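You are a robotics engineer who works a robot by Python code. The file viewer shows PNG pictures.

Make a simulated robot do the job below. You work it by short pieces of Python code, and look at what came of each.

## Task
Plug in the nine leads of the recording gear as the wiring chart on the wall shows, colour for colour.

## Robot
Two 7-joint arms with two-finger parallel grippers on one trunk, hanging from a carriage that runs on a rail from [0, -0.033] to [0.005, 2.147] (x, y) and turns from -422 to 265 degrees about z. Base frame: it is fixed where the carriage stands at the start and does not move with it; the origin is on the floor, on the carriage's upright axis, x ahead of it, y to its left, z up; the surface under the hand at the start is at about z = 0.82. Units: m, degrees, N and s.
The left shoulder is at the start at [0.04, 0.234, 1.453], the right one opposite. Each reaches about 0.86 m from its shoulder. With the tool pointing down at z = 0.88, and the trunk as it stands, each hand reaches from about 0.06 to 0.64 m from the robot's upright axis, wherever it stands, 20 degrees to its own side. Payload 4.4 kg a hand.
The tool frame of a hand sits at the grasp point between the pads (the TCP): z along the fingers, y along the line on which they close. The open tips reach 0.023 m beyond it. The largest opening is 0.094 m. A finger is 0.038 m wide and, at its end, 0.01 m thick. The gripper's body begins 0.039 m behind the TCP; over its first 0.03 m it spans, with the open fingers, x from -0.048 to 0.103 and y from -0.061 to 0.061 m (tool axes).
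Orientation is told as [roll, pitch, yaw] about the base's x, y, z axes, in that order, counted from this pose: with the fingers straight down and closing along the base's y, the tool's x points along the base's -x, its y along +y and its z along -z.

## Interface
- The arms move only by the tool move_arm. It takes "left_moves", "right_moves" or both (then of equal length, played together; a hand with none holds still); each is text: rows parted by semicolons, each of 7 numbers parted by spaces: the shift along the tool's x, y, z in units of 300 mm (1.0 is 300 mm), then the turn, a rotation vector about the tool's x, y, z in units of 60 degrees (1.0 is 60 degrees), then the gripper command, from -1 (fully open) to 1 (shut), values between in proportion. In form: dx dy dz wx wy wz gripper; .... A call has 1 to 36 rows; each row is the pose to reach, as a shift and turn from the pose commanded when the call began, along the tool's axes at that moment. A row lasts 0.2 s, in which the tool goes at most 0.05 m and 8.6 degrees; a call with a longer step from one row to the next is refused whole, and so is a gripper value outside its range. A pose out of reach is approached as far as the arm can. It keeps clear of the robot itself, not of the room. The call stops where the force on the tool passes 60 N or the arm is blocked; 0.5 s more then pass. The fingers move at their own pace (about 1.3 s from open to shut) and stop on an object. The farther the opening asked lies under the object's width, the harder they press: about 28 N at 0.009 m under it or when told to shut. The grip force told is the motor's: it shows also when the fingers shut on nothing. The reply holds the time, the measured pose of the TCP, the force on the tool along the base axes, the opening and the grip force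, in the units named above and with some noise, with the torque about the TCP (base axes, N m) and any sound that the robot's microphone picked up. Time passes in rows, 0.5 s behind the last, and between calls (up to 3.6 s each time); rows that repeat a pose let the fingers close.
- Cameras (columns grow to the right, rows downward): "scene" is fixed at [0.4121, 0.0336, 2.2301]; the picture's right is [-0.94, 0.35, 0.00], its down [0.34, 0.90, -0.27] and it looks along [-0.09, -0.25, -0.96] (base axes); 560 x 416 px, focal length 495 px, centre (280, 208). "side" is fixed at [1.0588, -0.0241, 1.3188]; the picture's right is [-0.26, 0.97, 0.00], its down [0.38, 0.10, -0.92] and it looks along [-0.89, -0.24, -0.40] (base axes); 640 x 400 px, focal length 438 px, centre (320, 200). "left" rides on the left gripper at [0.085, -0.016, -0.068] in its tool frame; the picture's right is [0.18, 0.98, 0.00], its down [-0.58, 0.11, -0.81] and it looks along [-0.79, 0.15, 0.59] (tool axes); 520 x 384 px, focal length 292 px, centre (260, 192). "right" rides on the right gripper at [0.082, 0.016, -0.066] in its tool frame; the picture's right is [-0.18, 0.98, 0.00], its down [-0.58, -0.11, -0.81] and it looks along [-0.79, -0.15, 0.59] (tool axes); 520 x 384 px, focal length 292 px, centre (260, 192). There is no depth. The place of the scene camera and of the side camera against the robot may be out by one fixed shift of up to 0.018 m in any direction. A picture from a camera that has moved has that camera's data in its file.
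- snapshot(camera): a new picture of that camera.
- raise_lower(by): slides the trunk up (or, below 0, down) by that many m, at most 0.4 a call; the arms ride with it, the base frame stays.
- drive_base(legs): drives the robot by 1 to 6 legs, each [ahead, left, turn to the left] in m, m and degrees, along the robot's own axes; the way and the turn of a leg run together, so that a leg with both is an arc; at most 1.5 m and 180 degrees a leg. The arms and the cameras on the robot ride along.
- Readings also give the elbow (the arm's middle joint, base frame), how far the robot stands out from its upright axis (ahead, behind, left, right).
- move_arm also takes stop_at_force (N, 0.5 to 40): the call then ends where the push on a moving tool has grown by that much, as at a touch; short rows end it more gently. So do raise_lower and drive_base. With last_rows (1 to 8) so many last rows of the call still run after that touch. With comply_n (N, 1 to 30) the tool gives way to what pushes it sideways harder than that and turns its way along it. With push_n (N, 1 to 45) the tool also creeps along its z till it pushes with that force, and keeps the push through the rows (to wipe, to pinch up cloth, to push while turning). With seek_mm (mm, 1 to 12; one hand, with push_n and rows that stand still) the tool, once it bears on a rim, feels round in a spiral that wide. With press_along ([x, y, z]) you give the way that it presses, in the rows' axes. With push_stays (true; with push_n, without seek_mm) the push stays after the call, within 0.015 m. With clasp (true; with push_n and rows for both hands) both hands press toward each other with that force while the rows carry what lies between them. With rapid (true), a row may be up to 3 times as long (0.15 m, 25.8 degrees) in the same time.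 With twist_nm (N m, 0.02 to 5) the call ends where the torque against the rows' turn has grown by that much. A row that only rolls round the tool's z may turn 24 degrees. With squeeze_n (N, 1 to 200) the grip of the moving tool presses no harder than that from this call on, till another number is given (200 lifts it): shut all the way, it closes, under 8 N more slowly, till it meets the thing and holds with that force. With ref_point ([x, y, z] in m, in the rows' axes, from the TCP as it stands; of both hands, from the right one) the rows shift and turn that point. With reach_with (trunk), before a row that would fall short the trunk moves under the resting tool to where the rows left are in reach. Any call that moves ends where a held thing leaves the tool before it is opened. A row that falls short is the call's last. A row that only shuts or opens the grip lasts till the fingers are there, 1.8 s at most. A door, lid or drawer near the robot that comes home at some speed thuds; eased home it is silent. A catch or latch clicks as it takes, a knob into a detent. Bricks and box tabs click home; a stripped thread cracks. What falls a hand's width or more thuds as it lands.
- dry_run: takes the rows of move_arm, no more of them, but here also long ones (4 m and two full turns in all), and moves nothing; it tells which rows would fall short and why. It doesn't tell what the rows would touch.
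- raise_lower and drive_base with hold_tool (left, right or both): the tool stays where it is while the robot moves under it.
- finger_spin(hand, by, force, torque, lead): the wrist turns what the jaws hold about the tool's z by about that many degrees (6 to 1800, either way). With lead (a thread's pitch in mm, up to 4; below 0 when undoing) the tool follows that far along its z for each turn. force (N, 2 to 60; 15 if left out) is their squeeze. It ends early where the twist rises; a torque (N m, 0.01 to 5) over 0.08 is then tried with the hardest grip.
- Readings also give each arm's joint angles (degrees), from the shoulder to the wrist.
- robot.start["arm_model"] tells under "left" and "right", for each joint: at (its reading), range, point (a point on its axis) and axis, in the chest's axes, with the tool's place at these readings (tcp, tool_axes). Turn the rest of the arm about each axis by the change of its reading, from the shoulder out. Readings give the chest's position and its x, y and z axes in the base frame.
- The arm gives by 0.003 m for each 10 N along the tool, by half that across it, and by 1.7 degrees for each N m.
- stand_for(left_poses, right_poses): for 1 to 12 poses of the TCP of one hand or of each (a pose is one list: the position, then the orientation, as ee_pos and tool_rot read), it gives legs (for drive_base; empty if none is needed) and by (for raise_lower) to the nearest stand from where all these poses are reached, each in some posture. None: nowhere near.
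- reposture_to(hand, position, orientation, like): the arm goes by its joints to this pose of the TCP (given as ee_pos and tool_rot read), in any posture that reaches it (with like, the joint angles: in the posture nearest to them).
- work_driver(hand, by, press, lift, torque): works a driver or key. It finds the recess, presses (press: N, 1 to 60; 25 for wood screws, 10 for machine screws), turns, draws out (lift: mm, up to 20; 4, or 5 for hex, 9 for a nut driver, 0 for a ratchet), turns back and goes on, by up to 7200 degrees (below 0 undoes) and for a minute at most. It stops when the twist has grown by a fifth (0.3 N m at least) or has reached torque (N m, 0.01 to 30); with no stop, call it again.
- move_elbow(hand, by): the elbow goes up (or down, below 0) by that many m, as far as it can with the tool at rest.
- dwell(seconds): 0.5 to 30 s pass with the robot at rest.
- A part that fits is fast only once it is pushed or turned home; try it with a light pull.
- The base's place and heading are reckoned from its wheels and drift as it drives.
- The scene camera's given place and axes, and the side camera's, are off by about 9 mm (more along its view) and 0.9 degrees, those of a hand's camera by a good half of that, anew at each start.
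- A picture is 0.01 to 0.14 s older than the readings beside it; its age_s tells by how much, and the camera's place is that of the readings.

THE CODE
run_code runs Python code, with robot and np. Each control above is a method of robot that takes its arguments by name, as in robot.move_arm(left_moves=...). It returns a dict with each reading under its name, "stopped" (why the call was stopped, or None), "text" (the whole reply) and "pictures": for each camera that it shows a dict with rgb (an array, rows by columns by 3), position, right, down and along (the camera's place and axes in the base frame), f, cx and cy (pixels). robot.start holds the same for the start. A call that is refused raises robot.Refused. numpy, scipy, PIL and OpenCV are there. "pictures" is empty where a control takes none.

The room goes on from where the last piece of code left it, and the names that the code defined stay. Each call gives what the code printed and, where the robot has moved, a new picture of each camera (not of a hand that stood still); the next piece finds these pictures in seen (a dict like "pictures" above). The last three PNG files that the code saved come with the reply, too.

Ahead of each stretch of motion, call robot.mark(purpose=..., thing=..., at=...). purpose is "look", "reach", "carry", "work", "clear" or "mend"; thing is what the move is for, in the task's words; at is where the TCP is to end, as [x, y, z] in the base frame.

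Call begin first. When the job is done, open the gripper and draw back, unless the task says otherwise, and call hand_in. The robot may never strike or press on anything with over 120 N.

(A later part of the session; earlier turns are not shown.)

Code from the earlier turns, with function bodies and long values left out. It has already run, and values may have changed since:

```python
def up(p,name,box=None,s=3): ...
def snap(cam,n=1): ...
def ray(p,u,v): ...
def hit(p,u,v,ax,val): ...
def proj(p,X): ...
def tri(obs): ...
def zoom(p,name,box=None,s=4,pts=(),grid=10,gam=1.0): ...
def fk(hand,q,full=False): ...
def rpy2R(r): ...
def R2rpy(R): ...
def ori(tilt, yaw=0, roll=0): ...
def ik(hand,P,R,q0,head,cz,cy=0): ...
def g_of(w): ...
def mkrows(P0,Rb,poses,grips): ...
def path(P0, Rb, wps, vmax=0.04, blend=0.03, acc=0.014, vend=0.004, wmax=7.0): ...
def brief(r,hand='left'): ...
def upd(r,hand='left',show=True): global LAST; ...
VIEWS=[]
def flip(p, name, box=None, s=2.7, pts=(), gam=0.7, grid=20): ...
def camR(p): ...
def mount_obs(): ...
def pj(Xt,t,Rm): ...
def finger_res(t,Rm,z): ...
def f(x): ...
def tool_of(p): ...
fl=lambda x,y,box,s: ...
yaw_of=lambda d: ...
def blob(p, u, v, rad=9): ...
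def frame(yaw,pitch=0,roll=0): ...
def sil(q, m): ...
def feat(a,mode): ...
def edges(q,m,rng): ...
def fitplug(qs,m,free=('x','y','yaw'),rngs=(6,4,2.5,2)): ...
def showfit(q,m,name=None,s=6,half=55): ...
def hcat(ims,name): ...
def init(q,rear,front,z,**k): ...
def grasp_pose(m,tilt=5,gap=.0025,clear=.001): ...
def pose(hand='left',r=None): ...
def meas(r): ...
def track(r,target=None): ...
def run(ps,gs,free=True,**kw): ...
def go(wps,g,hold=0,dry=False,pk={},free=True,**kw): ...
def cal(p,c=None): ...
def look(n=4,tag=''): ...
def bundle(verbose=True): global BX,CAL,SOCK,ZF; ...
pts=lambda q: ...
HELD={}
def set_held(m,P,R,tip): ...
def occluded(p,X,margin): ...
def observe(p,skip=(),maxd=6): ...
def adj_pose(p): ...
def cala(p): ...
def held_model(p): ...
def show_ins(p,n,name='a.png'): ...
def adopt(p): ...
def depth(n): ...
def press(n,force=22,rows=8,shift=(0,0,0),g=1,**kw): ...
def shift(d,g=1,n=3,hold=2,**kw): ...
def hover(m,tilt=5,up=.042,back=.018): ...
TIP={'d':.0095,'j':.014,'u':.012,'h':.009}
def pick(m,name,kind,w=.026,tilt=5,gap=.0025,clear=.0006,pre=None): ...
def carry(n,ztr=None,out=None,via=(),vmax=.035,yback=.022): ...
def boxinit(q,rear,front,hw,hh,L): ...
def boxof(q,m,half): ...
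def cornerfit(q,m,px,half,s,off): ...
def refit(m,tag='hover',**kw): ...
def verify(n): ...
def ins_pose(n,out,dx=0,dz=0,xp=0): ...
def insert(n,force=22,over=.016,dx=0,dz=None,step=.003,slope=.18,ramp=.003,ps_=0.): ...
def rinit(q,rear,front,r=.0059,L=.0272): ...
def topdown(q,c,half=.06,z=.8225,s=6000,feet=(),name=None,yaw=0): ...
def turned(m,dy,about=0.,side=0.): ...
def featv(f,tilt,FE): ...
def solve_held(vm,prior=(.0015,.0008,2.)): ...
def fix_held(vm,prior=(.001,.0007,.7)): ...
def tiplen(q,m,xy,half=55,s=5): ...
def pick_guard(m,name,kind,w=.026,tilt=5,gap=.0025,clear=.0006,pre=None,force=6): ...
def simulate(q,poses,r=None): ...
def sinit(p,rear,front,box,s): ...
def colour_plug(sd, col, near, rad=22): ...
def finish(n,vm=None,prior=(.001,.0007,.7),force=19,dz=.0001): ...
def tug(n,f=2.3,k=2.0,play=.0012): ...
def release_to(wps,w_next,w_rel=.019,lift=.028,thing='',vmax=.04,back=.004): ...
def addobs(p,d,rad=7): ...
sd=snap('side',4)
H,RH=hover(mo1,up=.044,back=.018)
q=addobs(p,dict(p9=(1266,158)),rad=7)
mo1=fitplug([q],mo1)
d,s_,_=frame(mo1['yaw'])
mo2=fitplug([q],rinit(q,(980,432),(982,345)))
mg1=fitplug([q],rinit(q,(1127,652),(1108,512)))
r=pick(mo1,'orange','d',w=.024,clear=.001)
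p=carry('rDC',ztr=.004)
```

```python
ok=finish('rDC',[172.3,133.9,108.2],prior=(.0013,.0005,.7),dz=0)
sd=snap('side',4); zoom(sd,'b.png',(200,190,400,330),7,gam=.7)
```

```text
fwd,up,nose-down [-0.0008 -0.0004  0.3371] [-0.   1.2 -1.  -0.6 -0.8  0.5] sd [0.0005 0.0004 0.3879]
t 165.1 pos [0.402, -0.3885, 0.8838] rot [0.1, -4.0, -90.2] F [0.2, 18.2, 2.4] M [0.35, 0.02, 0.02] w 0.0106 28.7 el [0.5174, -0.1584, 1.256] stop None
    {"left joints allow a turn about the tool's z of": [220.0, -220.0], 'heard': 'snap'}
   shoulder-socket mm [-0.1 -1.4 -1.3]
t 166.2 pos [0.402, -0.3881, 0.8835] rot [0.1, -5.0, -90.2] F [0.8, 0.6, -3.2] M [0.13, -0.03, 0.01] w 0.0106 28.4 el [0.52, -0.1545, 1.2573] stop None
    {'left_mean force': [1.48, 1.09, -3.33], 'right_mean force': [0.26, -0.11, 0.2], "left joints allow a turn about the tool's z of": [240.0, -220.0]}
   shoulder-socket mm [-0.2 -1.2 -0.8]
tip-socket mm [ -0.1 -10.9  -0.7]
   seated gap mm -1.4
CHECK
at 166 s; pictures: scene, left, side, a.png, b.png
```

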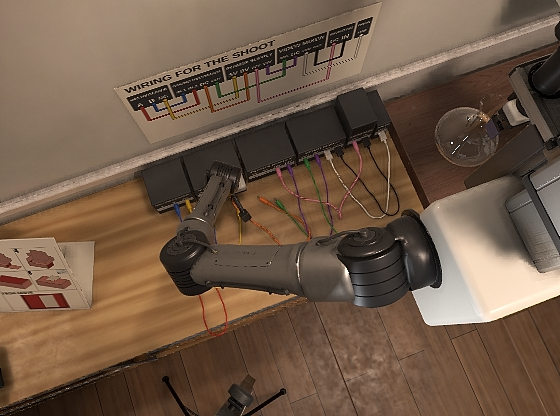

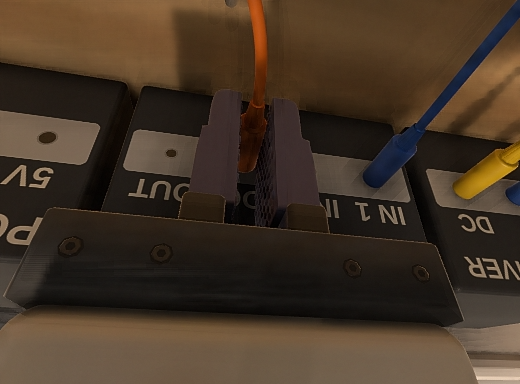

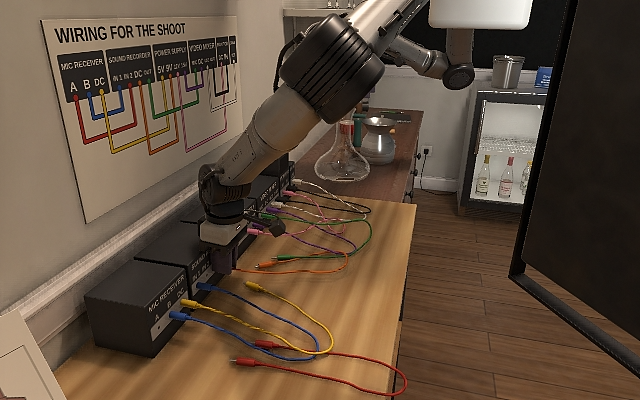

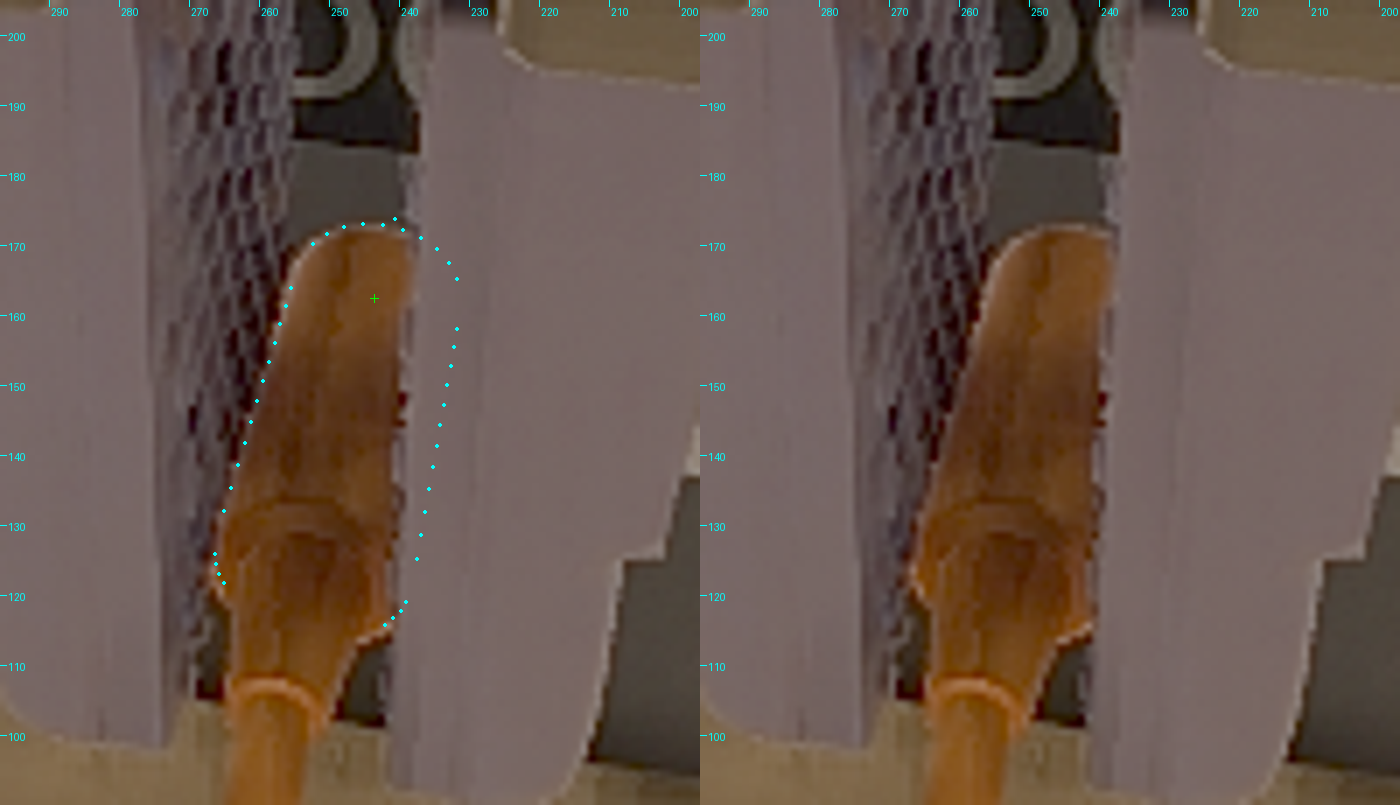

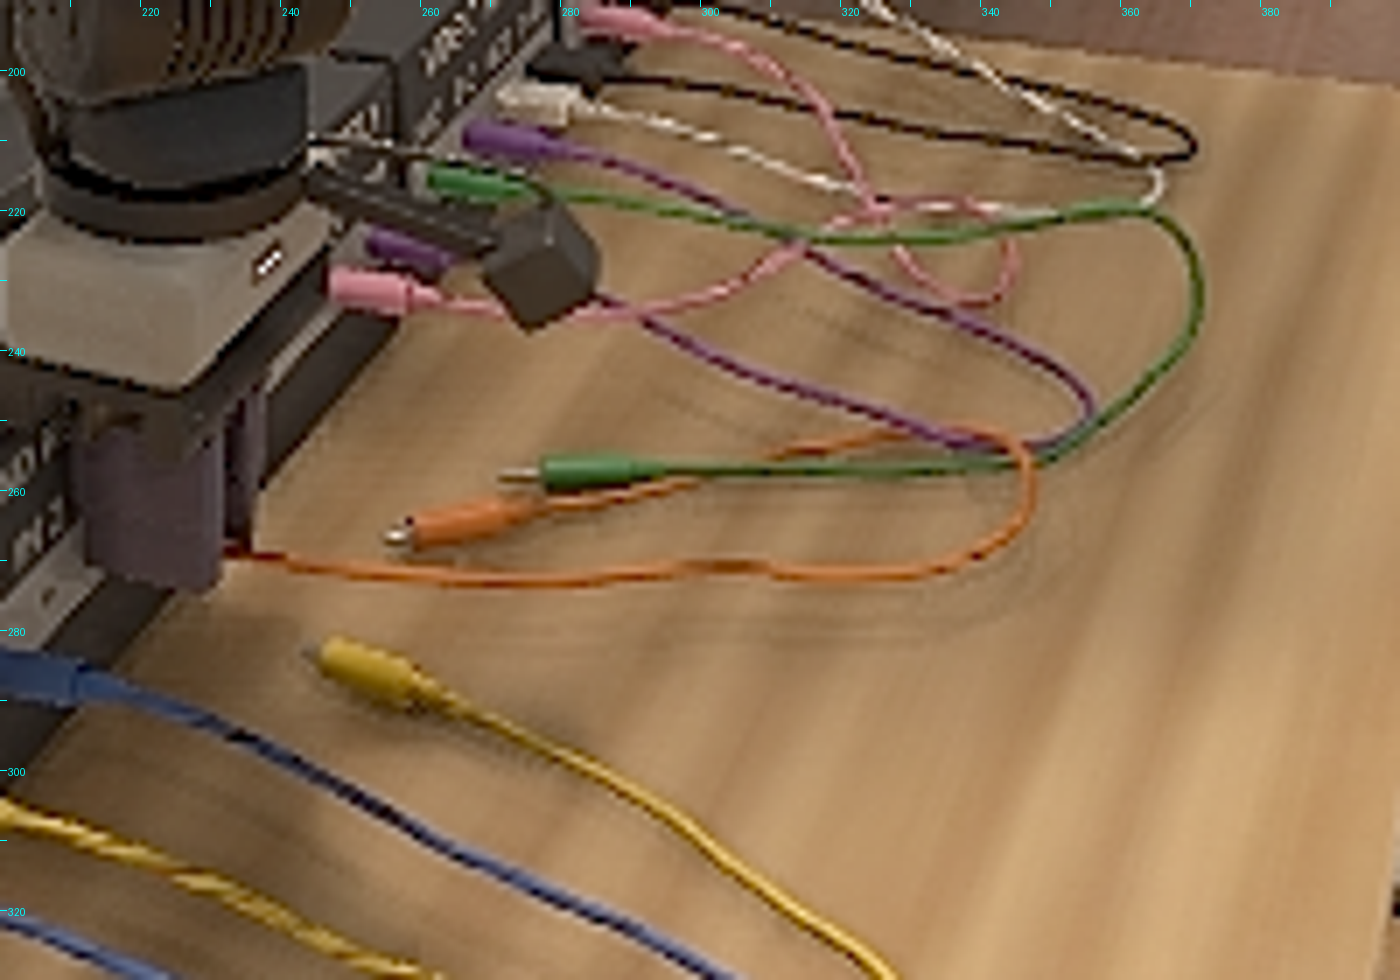

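```python
r=shift([0,.0028,-.001],n=1,hold=2); depth('rDC')
assert r['left_mean force'][1]<-1
mg1=sinit(sd,(635,470),(543,473),(200,190),7); print(mg1)
H,RH=hover(mg1,up=.046,back=.022); print(H)
r=release_to([(np.array([.33,-.325,.915]),ori(5,12)),(H,RH)],.020,w_rel=.019,thing='green lead, second plug',back=.008,lift=.03)
mg1=refit(mg1,rngs=(9,6,4,2.5,2))
q=cala(VIEWS[-1]); G,RG=grasp_pose(mg1); topdown(q,G,feet=[(G,RG,.018)],name='c.png',yaw=mg1['yaw'])
```

```text
t 166.9 pos [0.402, -0.388, 0.8833] rot [0.1, -5.3, -90.2] F [1.0, -3.2, -2.2] M [0.01, -0.03, 0.06] w 0.0106 28.5 el [0.5229, -0.1545, 1.2586] stop None
    {'left_mean force': [1.91, -3.54, -2.98], 'right_mean force': [-0.24, 0.23, 0.06], "left joints allow a turn about the tool's z of": [240.0, -220.0]}
   shoulder-socket mm [-0.2 -1.1 -1. ]
{'C': array([ 0.2743, -0.3123,  0.8255]), 'yaw': np.float64(18.48484432027109), 'r': 0.0059, 'L': 0.0272}
[ 0.2642 -0.2821  0.8914]
t 168.2 pos [0.4028, -0.3878, 0.884] rot [0.0, -5.2, -90.3] F [-0.6, -0.1, 0.5] M [-0.04, 0.01, -0.04] w 0.0187 0.1 el [0.5229, -0.1545, 1.2586] stop None
    {'left_mean force': [-0.02, -0.74, -0.13], 'right_mean force': [0.12, 0.0, -0.05], "left joints allow a turn about the tool's z of": [240.0, -220.0]}
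t 170.5 pos [0.2641, -0.2821, 0.8922] rot [0.0, -5.1, -71.2] F [0.5, -0.4, 0.0] M [0.02, -0.04, -0.02] w 0.0199 0.1 el [0.5033, -0.1231, 1.2163] stop None
    {"left joints allow a turn about the tool's z of": [300.0, -170.0]}
   track err mm [-0.1  0.5  0.8]
[]
plug [ 0.2741 -0.3137  0.8255] 18.7 moved [-0.3 -1.4  0. ] err 0.12
at 171 s; pictures: scene, left, side, a.png, b.png, c.png
```

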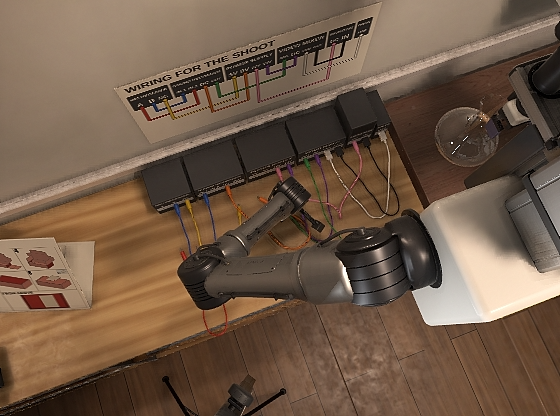

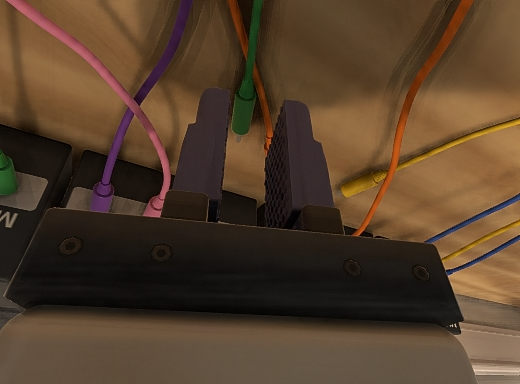

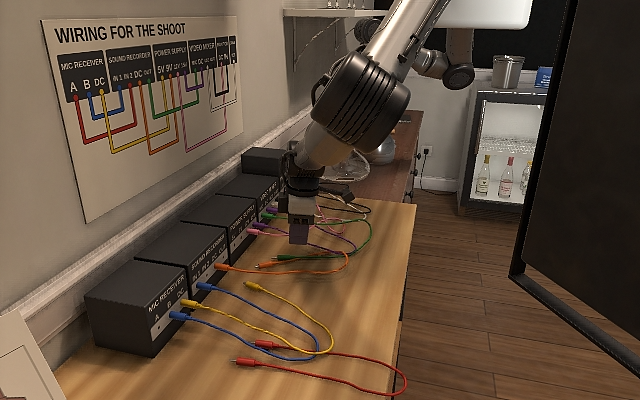

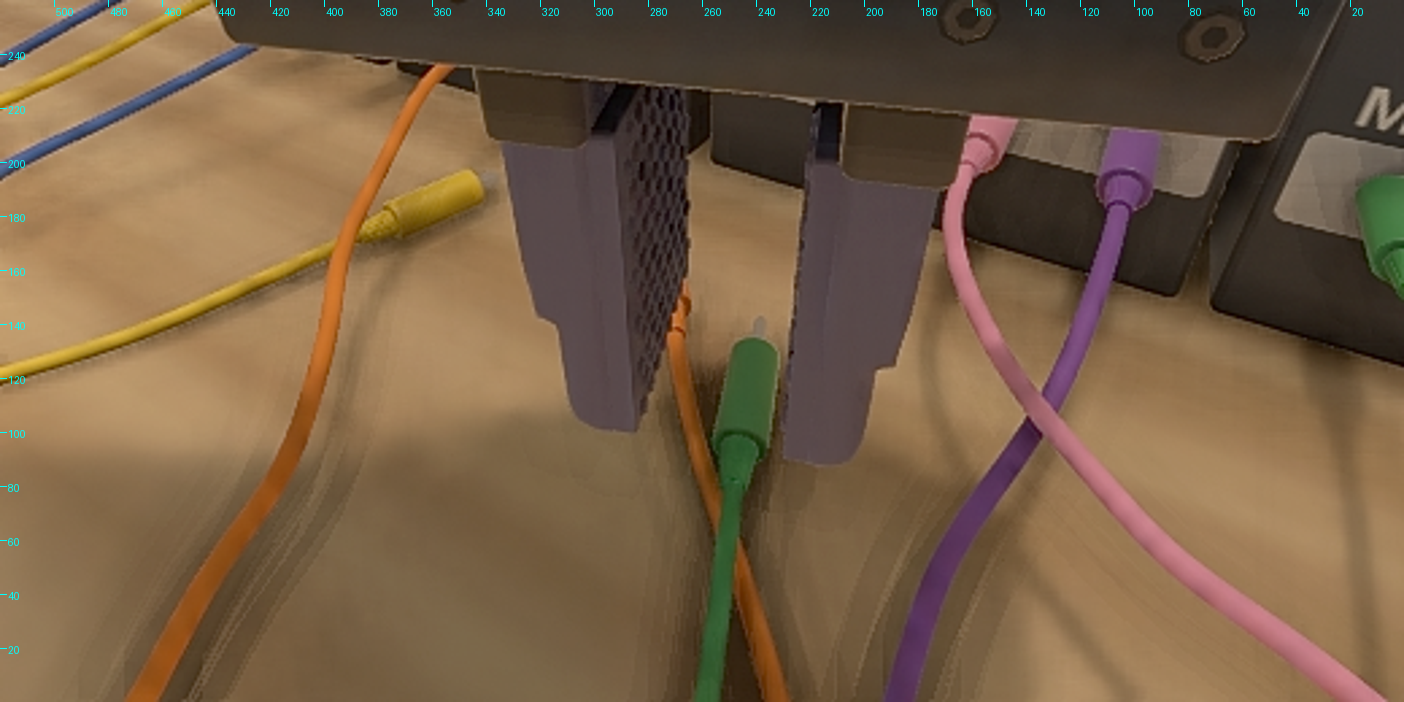

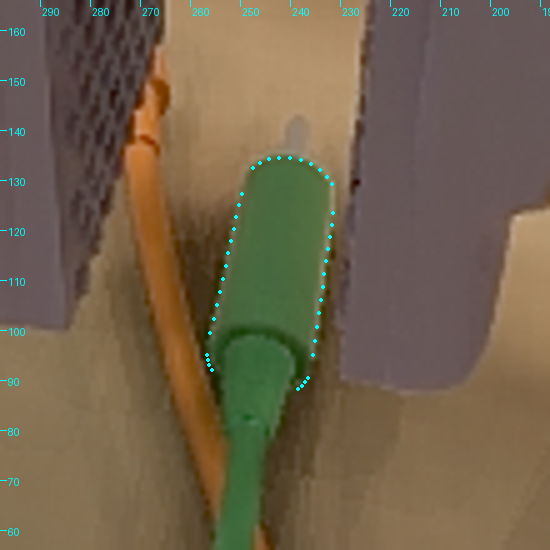

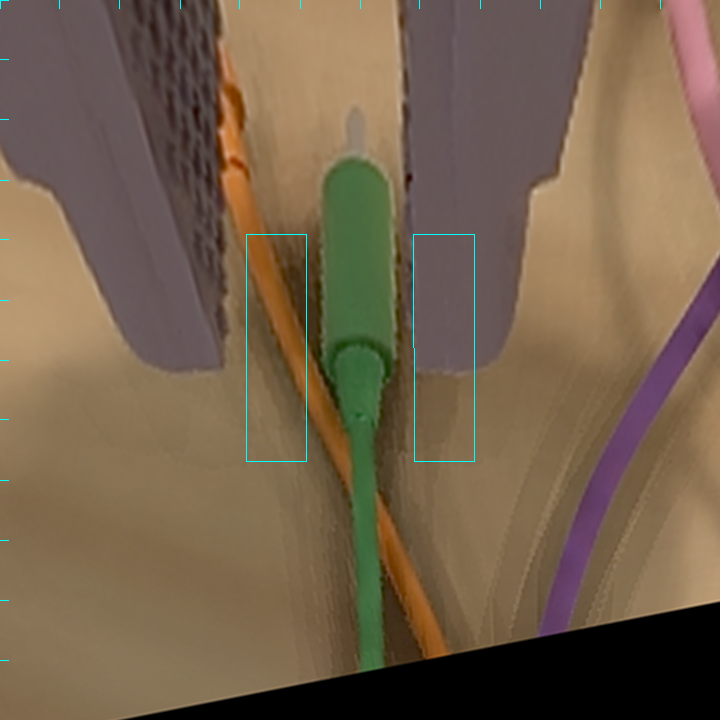

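```python
d,s_,_=frame(mg1['yaw']); G,RG=grasp_pose(mg1,5,.0025,.0012)
E=G+d*.045-s_*.003
robot.mark(purpose='reach',thing='green plug, parting it from the orange lead',at=G.tolist())
P0,Rb=pose()
ps=path(P0,Rb,[(E+[0,0,.028],RG),(E,RG)],blend=.014,vmax=.022,vend=.003,acc=.009)
ps+=path(E,RG,[(G+d*.04-s_*.0005,RG),(G,RG)],blend=.002,vmax=.009,vend=.003,acc=.004)
r=run(ps,[g_of(.019)]*len(ps))
p=look(4,'at green'); q=cala(p); m=fitplug([q],mg1); print(m['C']-mg1['C'],m['yaw'],m['err']); flip(p,'a.png',(100,0,420,240),4); showfit(q,m,'b.png',half=60,s=6)
```

```text
t 173.7 pos [0.2703, -0.3036, 0.8454] rot [-0.2, -5.0, -71.4] F [-0.3, -1.1, 0.7] M [-0.02, 0.01, 0.0] w 0.0199 0.1 el [0.4804, -0.1314, 1.1946] stop None
    {"left joints allow a turn about the tool's z of": [300.0, -170.0]}
   track err mm [-0.2  0.5  0.3]
[0.0018 0.0014 0.    ] 15.287840706734043 0.31416994399547393
at 174 s; pictures: scene, left, side, a.png, b.png
```

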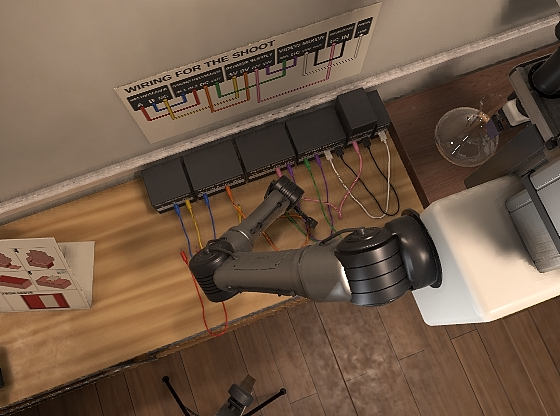

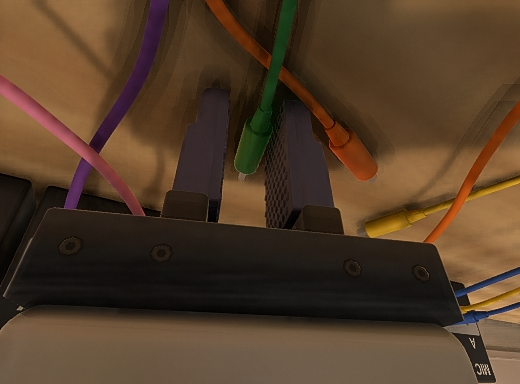

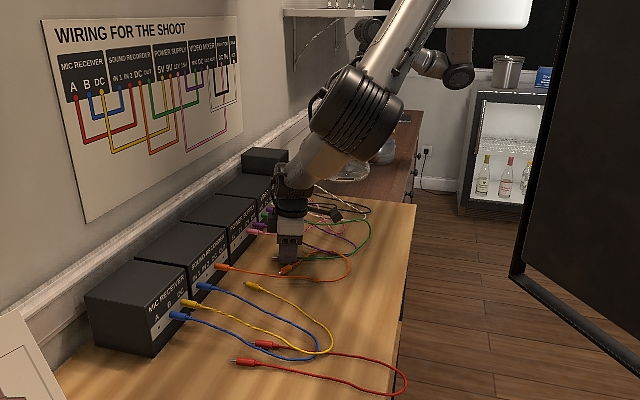

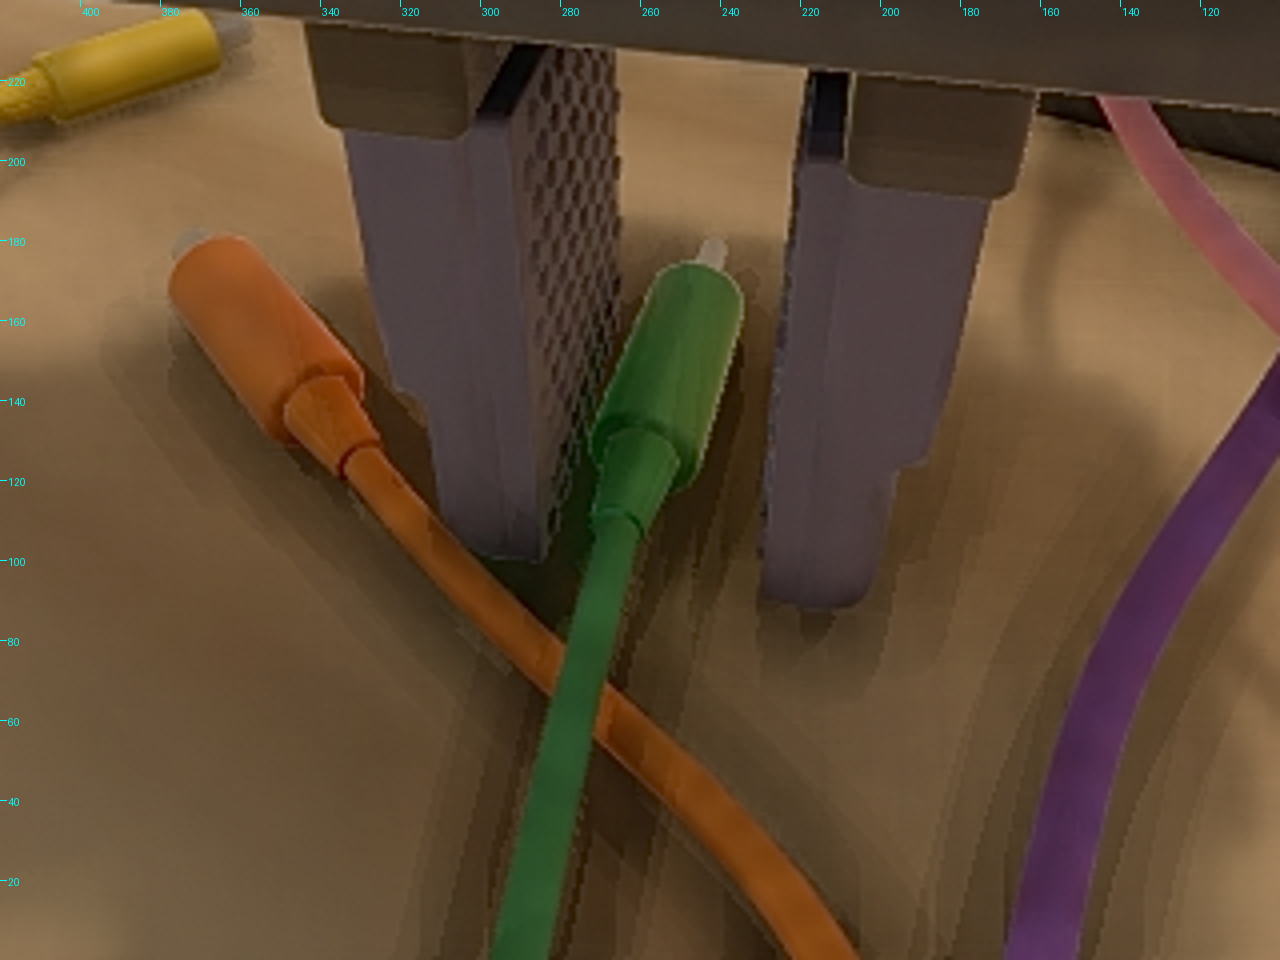

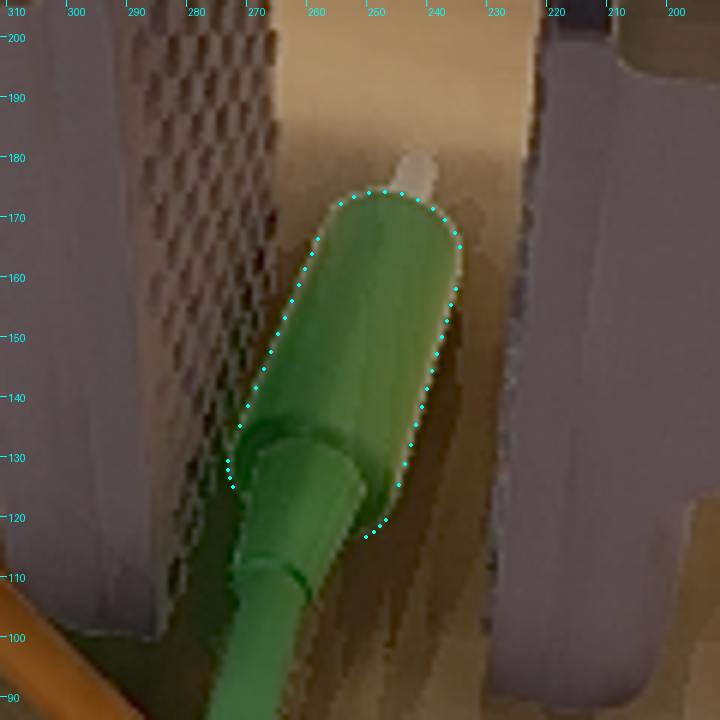

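```python
P0,Rb=pose(); Pg=P0-d*.0005
r=run([(Pg,Rb),(Pg,Rb)],[g_of(.019),1]); set_held(m,Pg,Rb,TIP['j']); HELD['name']='green'
assert .009<r['left_grip_width']<.012
p=carry('rOUT',ztr=.004)
```

```text
t 174.6 pos [0.2704, -0.3035, 0.8454] rot [-0.2, -5.0, -71.4] F [0.6, 0.4, 1.3] M [-0.03, -0.01, -0.01] w 0.0104 27.7 el [0.4804, -0.1314, 1.1946] stop None
    {"left joints allow a turn about the tool's z of": [300.0, -170.0]}
   track err mm [ 0.1 -0.1  0.2]
held front [-0.0215  0.      0.0221] tilt 5.020212075214722
t 176.7 pos [0.368, -0.3665, 0.8841] rot [-0.2, -5.1, -90.0] F [-0.1, -0.1, 0.2] M [-0.01, 0.04, 0.0] w 0.0104 28.4 el [0.5212, -0.1508, 1.2523] stop None
    {"left joints allow a turn about the tool's z of": [250.0, -210.0]}
   track err mm [-0.4  0.1 -0.9]
[('IN2', [-0.4, 0.9], np.float64(0.99)), ('p5', [-0.6, 0.3], np.float64(1.01)), ('p9', [-0.5, 0.1], np.float64(1.04))]
CAL [ 0.0007  0.0034 -0.0059] [ 0.0364 -0.2019 -0.2241] sp,y,sl,z,zs [ 0.034  -0.4093 -0.0015  0.8644 -0.0004] sd [0.     0.0007 0.001  0.0008 0.0006] ux [ 0.5911  0.4702  0.3152  0.1601  0.0051 -0.0821] cost 50.30983321046304 523
adj [ 0.2  0.1 -0.3]
tip-socket mm [ 0.   6.2 -0.2]
at 177 s; pictures: scene, left, side, a.png
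```

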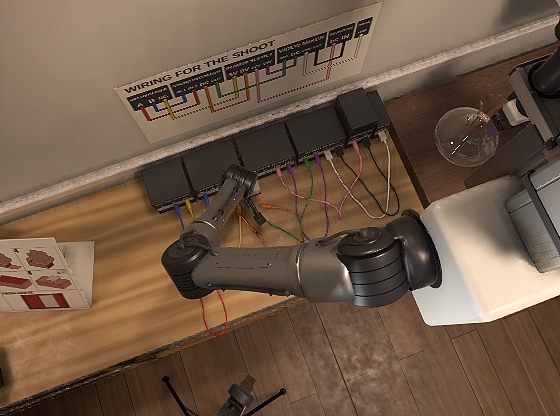

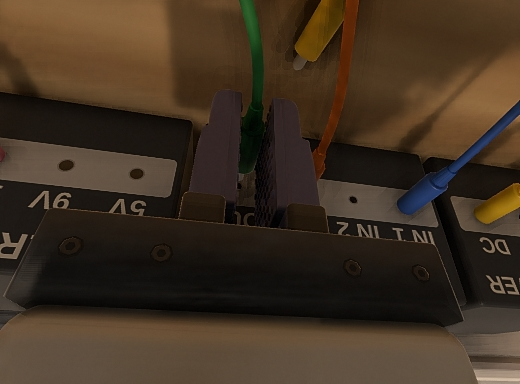

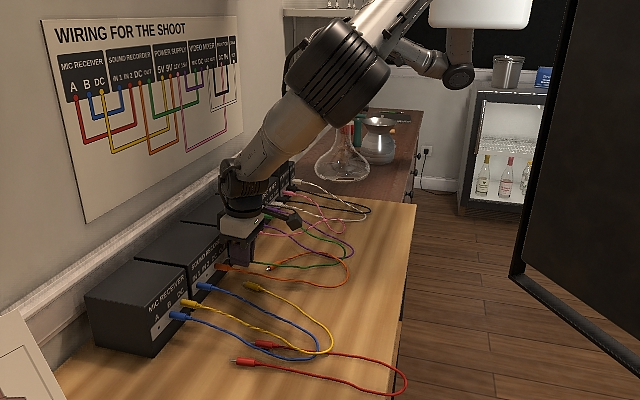

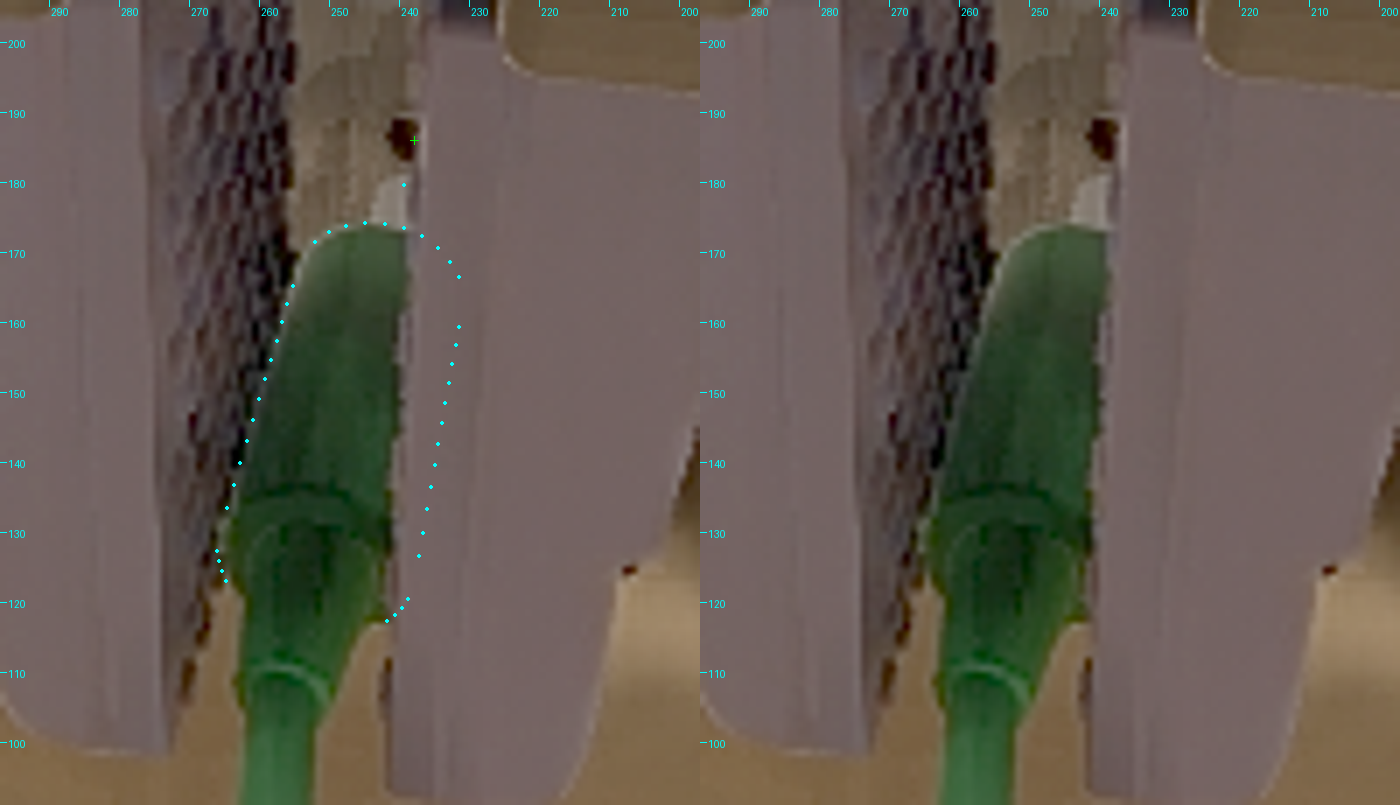

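```python
def finish(n,vm=None,prior=(.001,.0007,.7),force=18,dz=0):
    if vm: fix_held(vm,prior)
    r,e=insert(n,force=force,dz=dz,over=.019)
    ok=r.get('heard')=='snap'
    if ok: r,e=tug(n,k=1.9 if r['stopped'] else 1.55); ok=r['left_mean force'][1]<-1 and r.get('heard') is None
    verify(n); print('OK' if ok else 'CHECK'); return ok
ok=finish('rOUT',[173.9,137.0,111.6])
sd=snap('side',4); zoom(sd,'b.png',(200,190,400,330),7,gam=.7)
sc=snap('scene',4); zoom(sc,'c.png',(200,160,350,270),8,gam=.7)
```

```text
fwd,up,nose-down [ 0.0008 -0.0001  0.7362] [ 0.3  0.4 -0.6  0.8 -0.1  1.1] sd [0.0006 0.0005 0.3987]
t 179.8 pos [0.368, -0.3864, 0.8842] rot [0.1, -4.6, -90.0] F [0.5, 7.1, 0.9] M [0.11, 0.02, 0.06] w 0.0104 27.7 el [0.5103, -0.1603, 1.2489] stop stopped in row 13 (left hand): the force on the tool changed by as much as was asked; the commanded pose now lies on the row's line, as far along as the tool got
    {"left joints allow a turn about the tool's z of": [250.0, -210.0], 'heard': 'snap', 'stopped in row 13 (left hand)': "the force on the tool changed by as much as was asked; the commanded pose now lies on the row's line, as far along as the tool got"}
   shoulder-socket mm [-0.3 -0.5 -0.6]
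t 180.8 pos [0.3678, -0.386, 0.8837] rot [0.3, -5.7, -89.9] F [2.8, -6.0, -6.9] M [0.1, -0.03, 0.02] w 0.0104 28.8 el [0.5134, -0.157, 1.2491] stop None
    {'left_mean force': [2.47, -5.59, -5.92], 'right_mean force': [-0.02, 0.12, -0.08], "left joints allow a turn about the tool's z of": [250.0, -210.0]}
   shoulder-socket mm [-0.4 -0.7 -0.6]
tip-socket mm [ -0.1 -14.8  -0.3]
   seated gap mm -0.8
OK
at 181 s; pictures: scene, left, side, a.png, b.png, c.png
```

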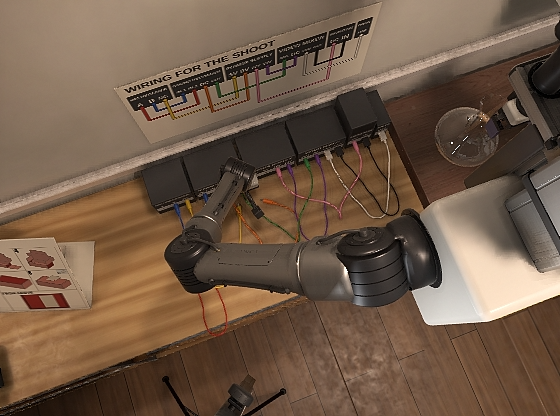

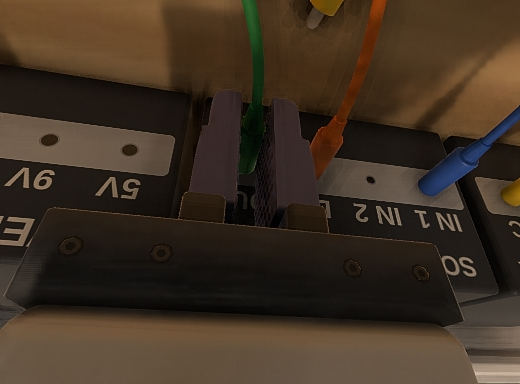

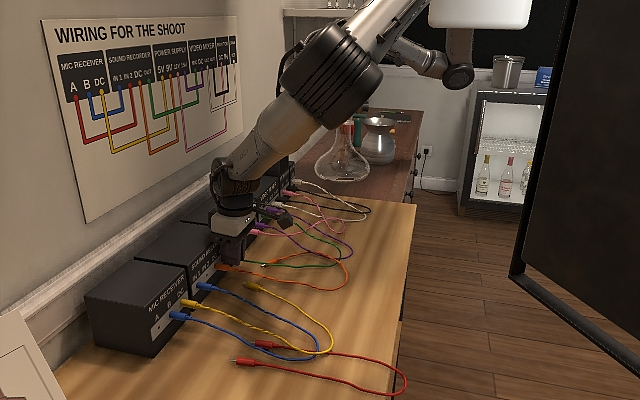

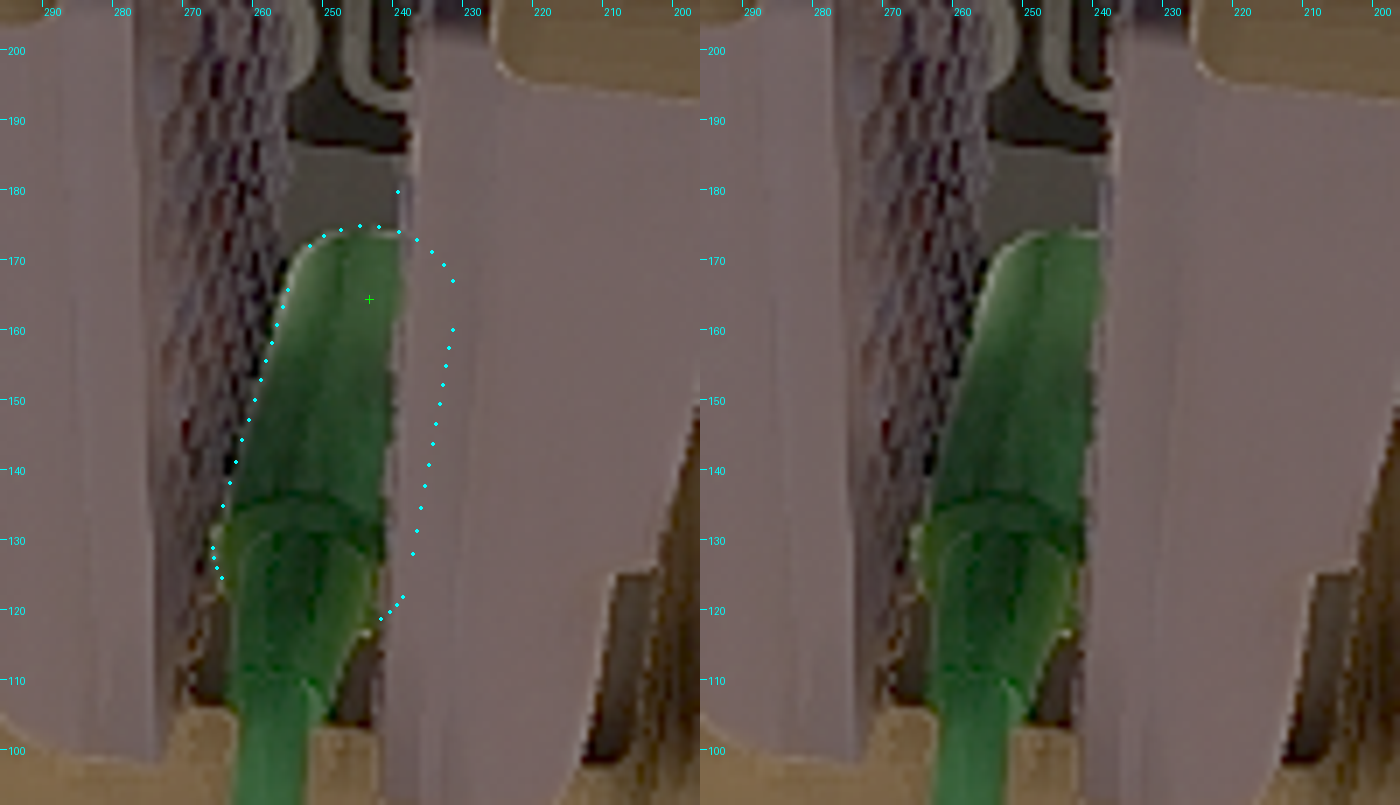

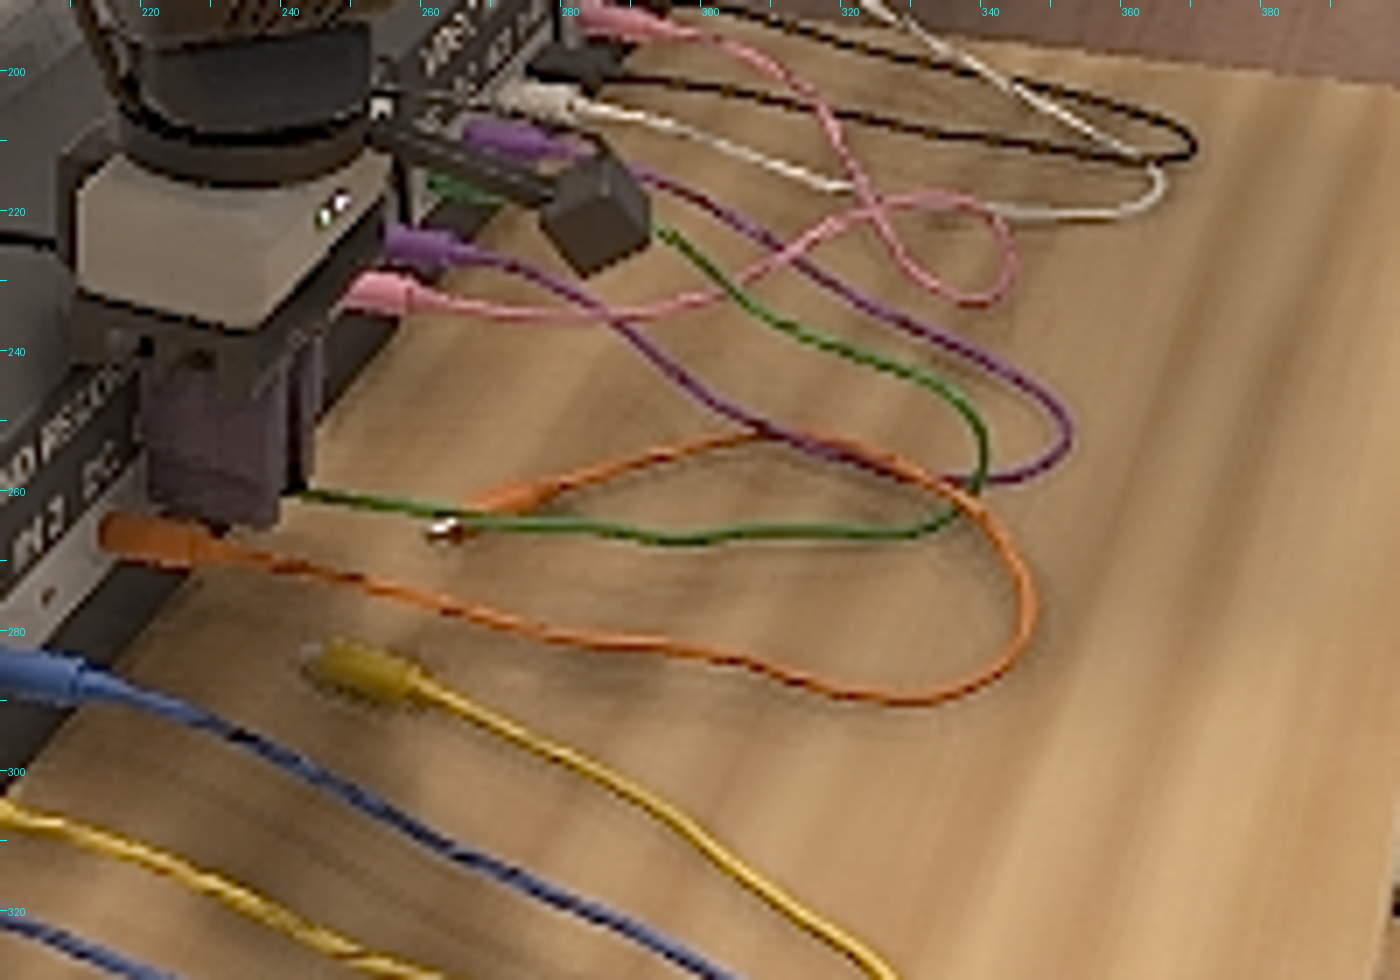

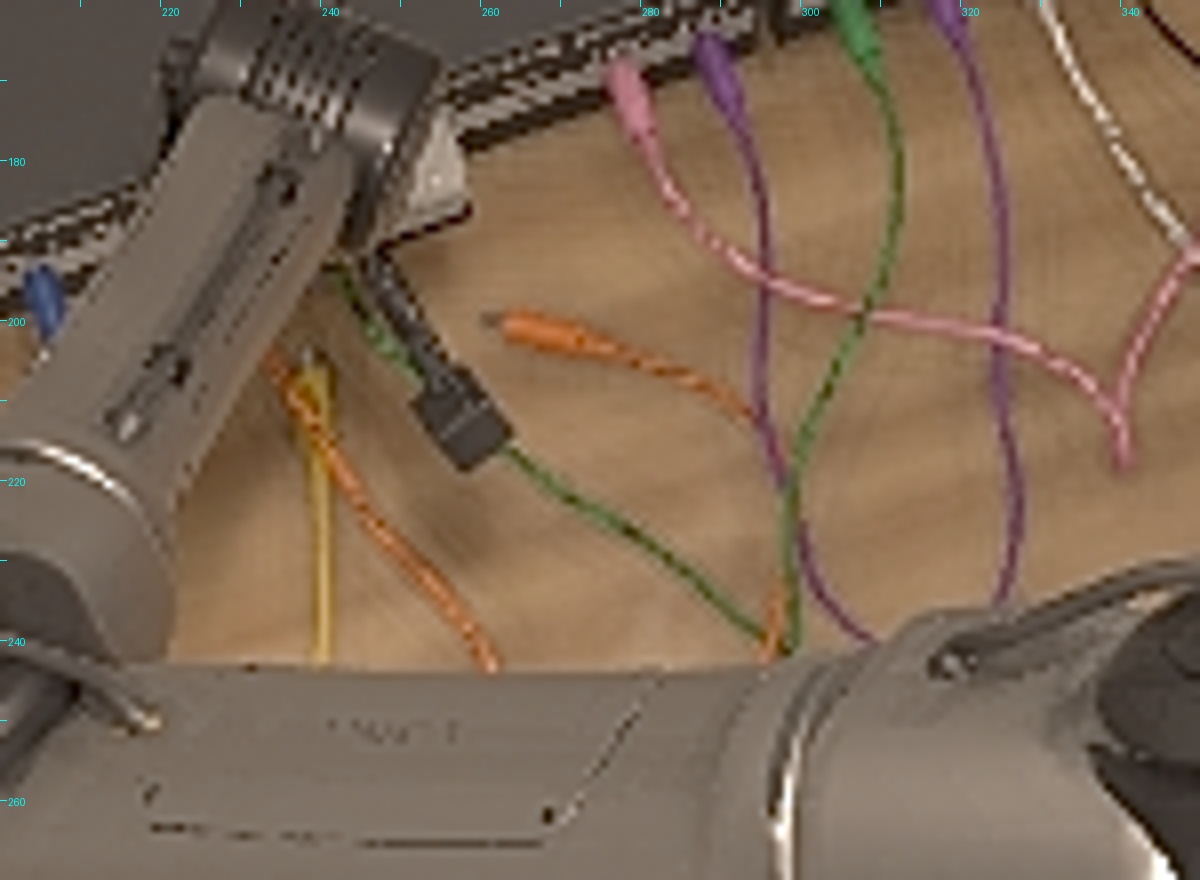

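```python
def scinit(p,rear,front,box,s):
    a,b=[hit(p,box[0]+x/s,box[1]+y/s,2,.8255)+[.0035,.0275,0] for x,y in (rear,front)]
    return dict(C=(a+b)/2,yaw=yaw_of(b-a),r=.0059,L=.0272)
mo2=scinit(sc,(580,338),(503,322),(200,160),8); print(mo2,sinit(sd,(530,492),(462,520),(200,190),7))
H,RH=hover(mo2,up=.05,back=.014); print(H)
wps=[(np.array([.325,-.325,.915]),ori(5,25)),(H,RH)]
print(go(wps,1,dry=True))
r=release_to(wps,.024,w_rel=.019,thing='orange lead, second plug',back=.012,lift=.03)
mo2=refit(mo2,rngs=(9,6,4,2.5,2))
```

```text
{'C': array([ 0.3047, -0.3347,  0.8255]), 'yaw': np.float64(57.07940016749509), 'r': 0.0059, 'L': 0.0272} {'C': array([ 0.3008, -0.333 ,  0.8255]), 'yaw': np.float64(55.20950179001085), 'r': 0.0059, 'L': 0.0272}
[ 0.2847 -0.3218  0.8954]
every row is in reach
t 182.4 pos [0.3674, -0.3857, 0.8834] rot [0.3, -5.7, -89.9] F [-0.5, -0.4, 0.2] M [0.03, -0.01, -0.02] w 0.0183 0.0 el [0.5134, -0.157, 1.2491] stop None
    {'left_mean force': [0.2, 0.0, -0.09], 'right_mean force': [0.16, -0.13, -0.13], "left joints allow a turn about the tool's z of": [250.0, -210.0]}
t 185.3 pos [0.2846, -0.3215, 0.8969] rot [-0.2, -5.0, -33.2] F [0.2, 0.1, 0.0] M [0.01, -0.01, 0.0] w 0.0235 0.0 el [0.4918, -0.1218, 1.2078] stop None
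    {"left joints allow a turn about the tool's z of": [330.0, -130.0]}
   track err mm [0.3 0.7 1.5]
[('p5', [1.4, -1.7], np.float64(1.02)), ('p9', [2.0, -1.9], np.float64(0.99))]
plug [ 0.3038 -0.3355  0.8255] 60.2 moved [-1.  -0.7  0. ] err 0.51
at 185 s; pictures: scene, left, side, a.png, b.png
```

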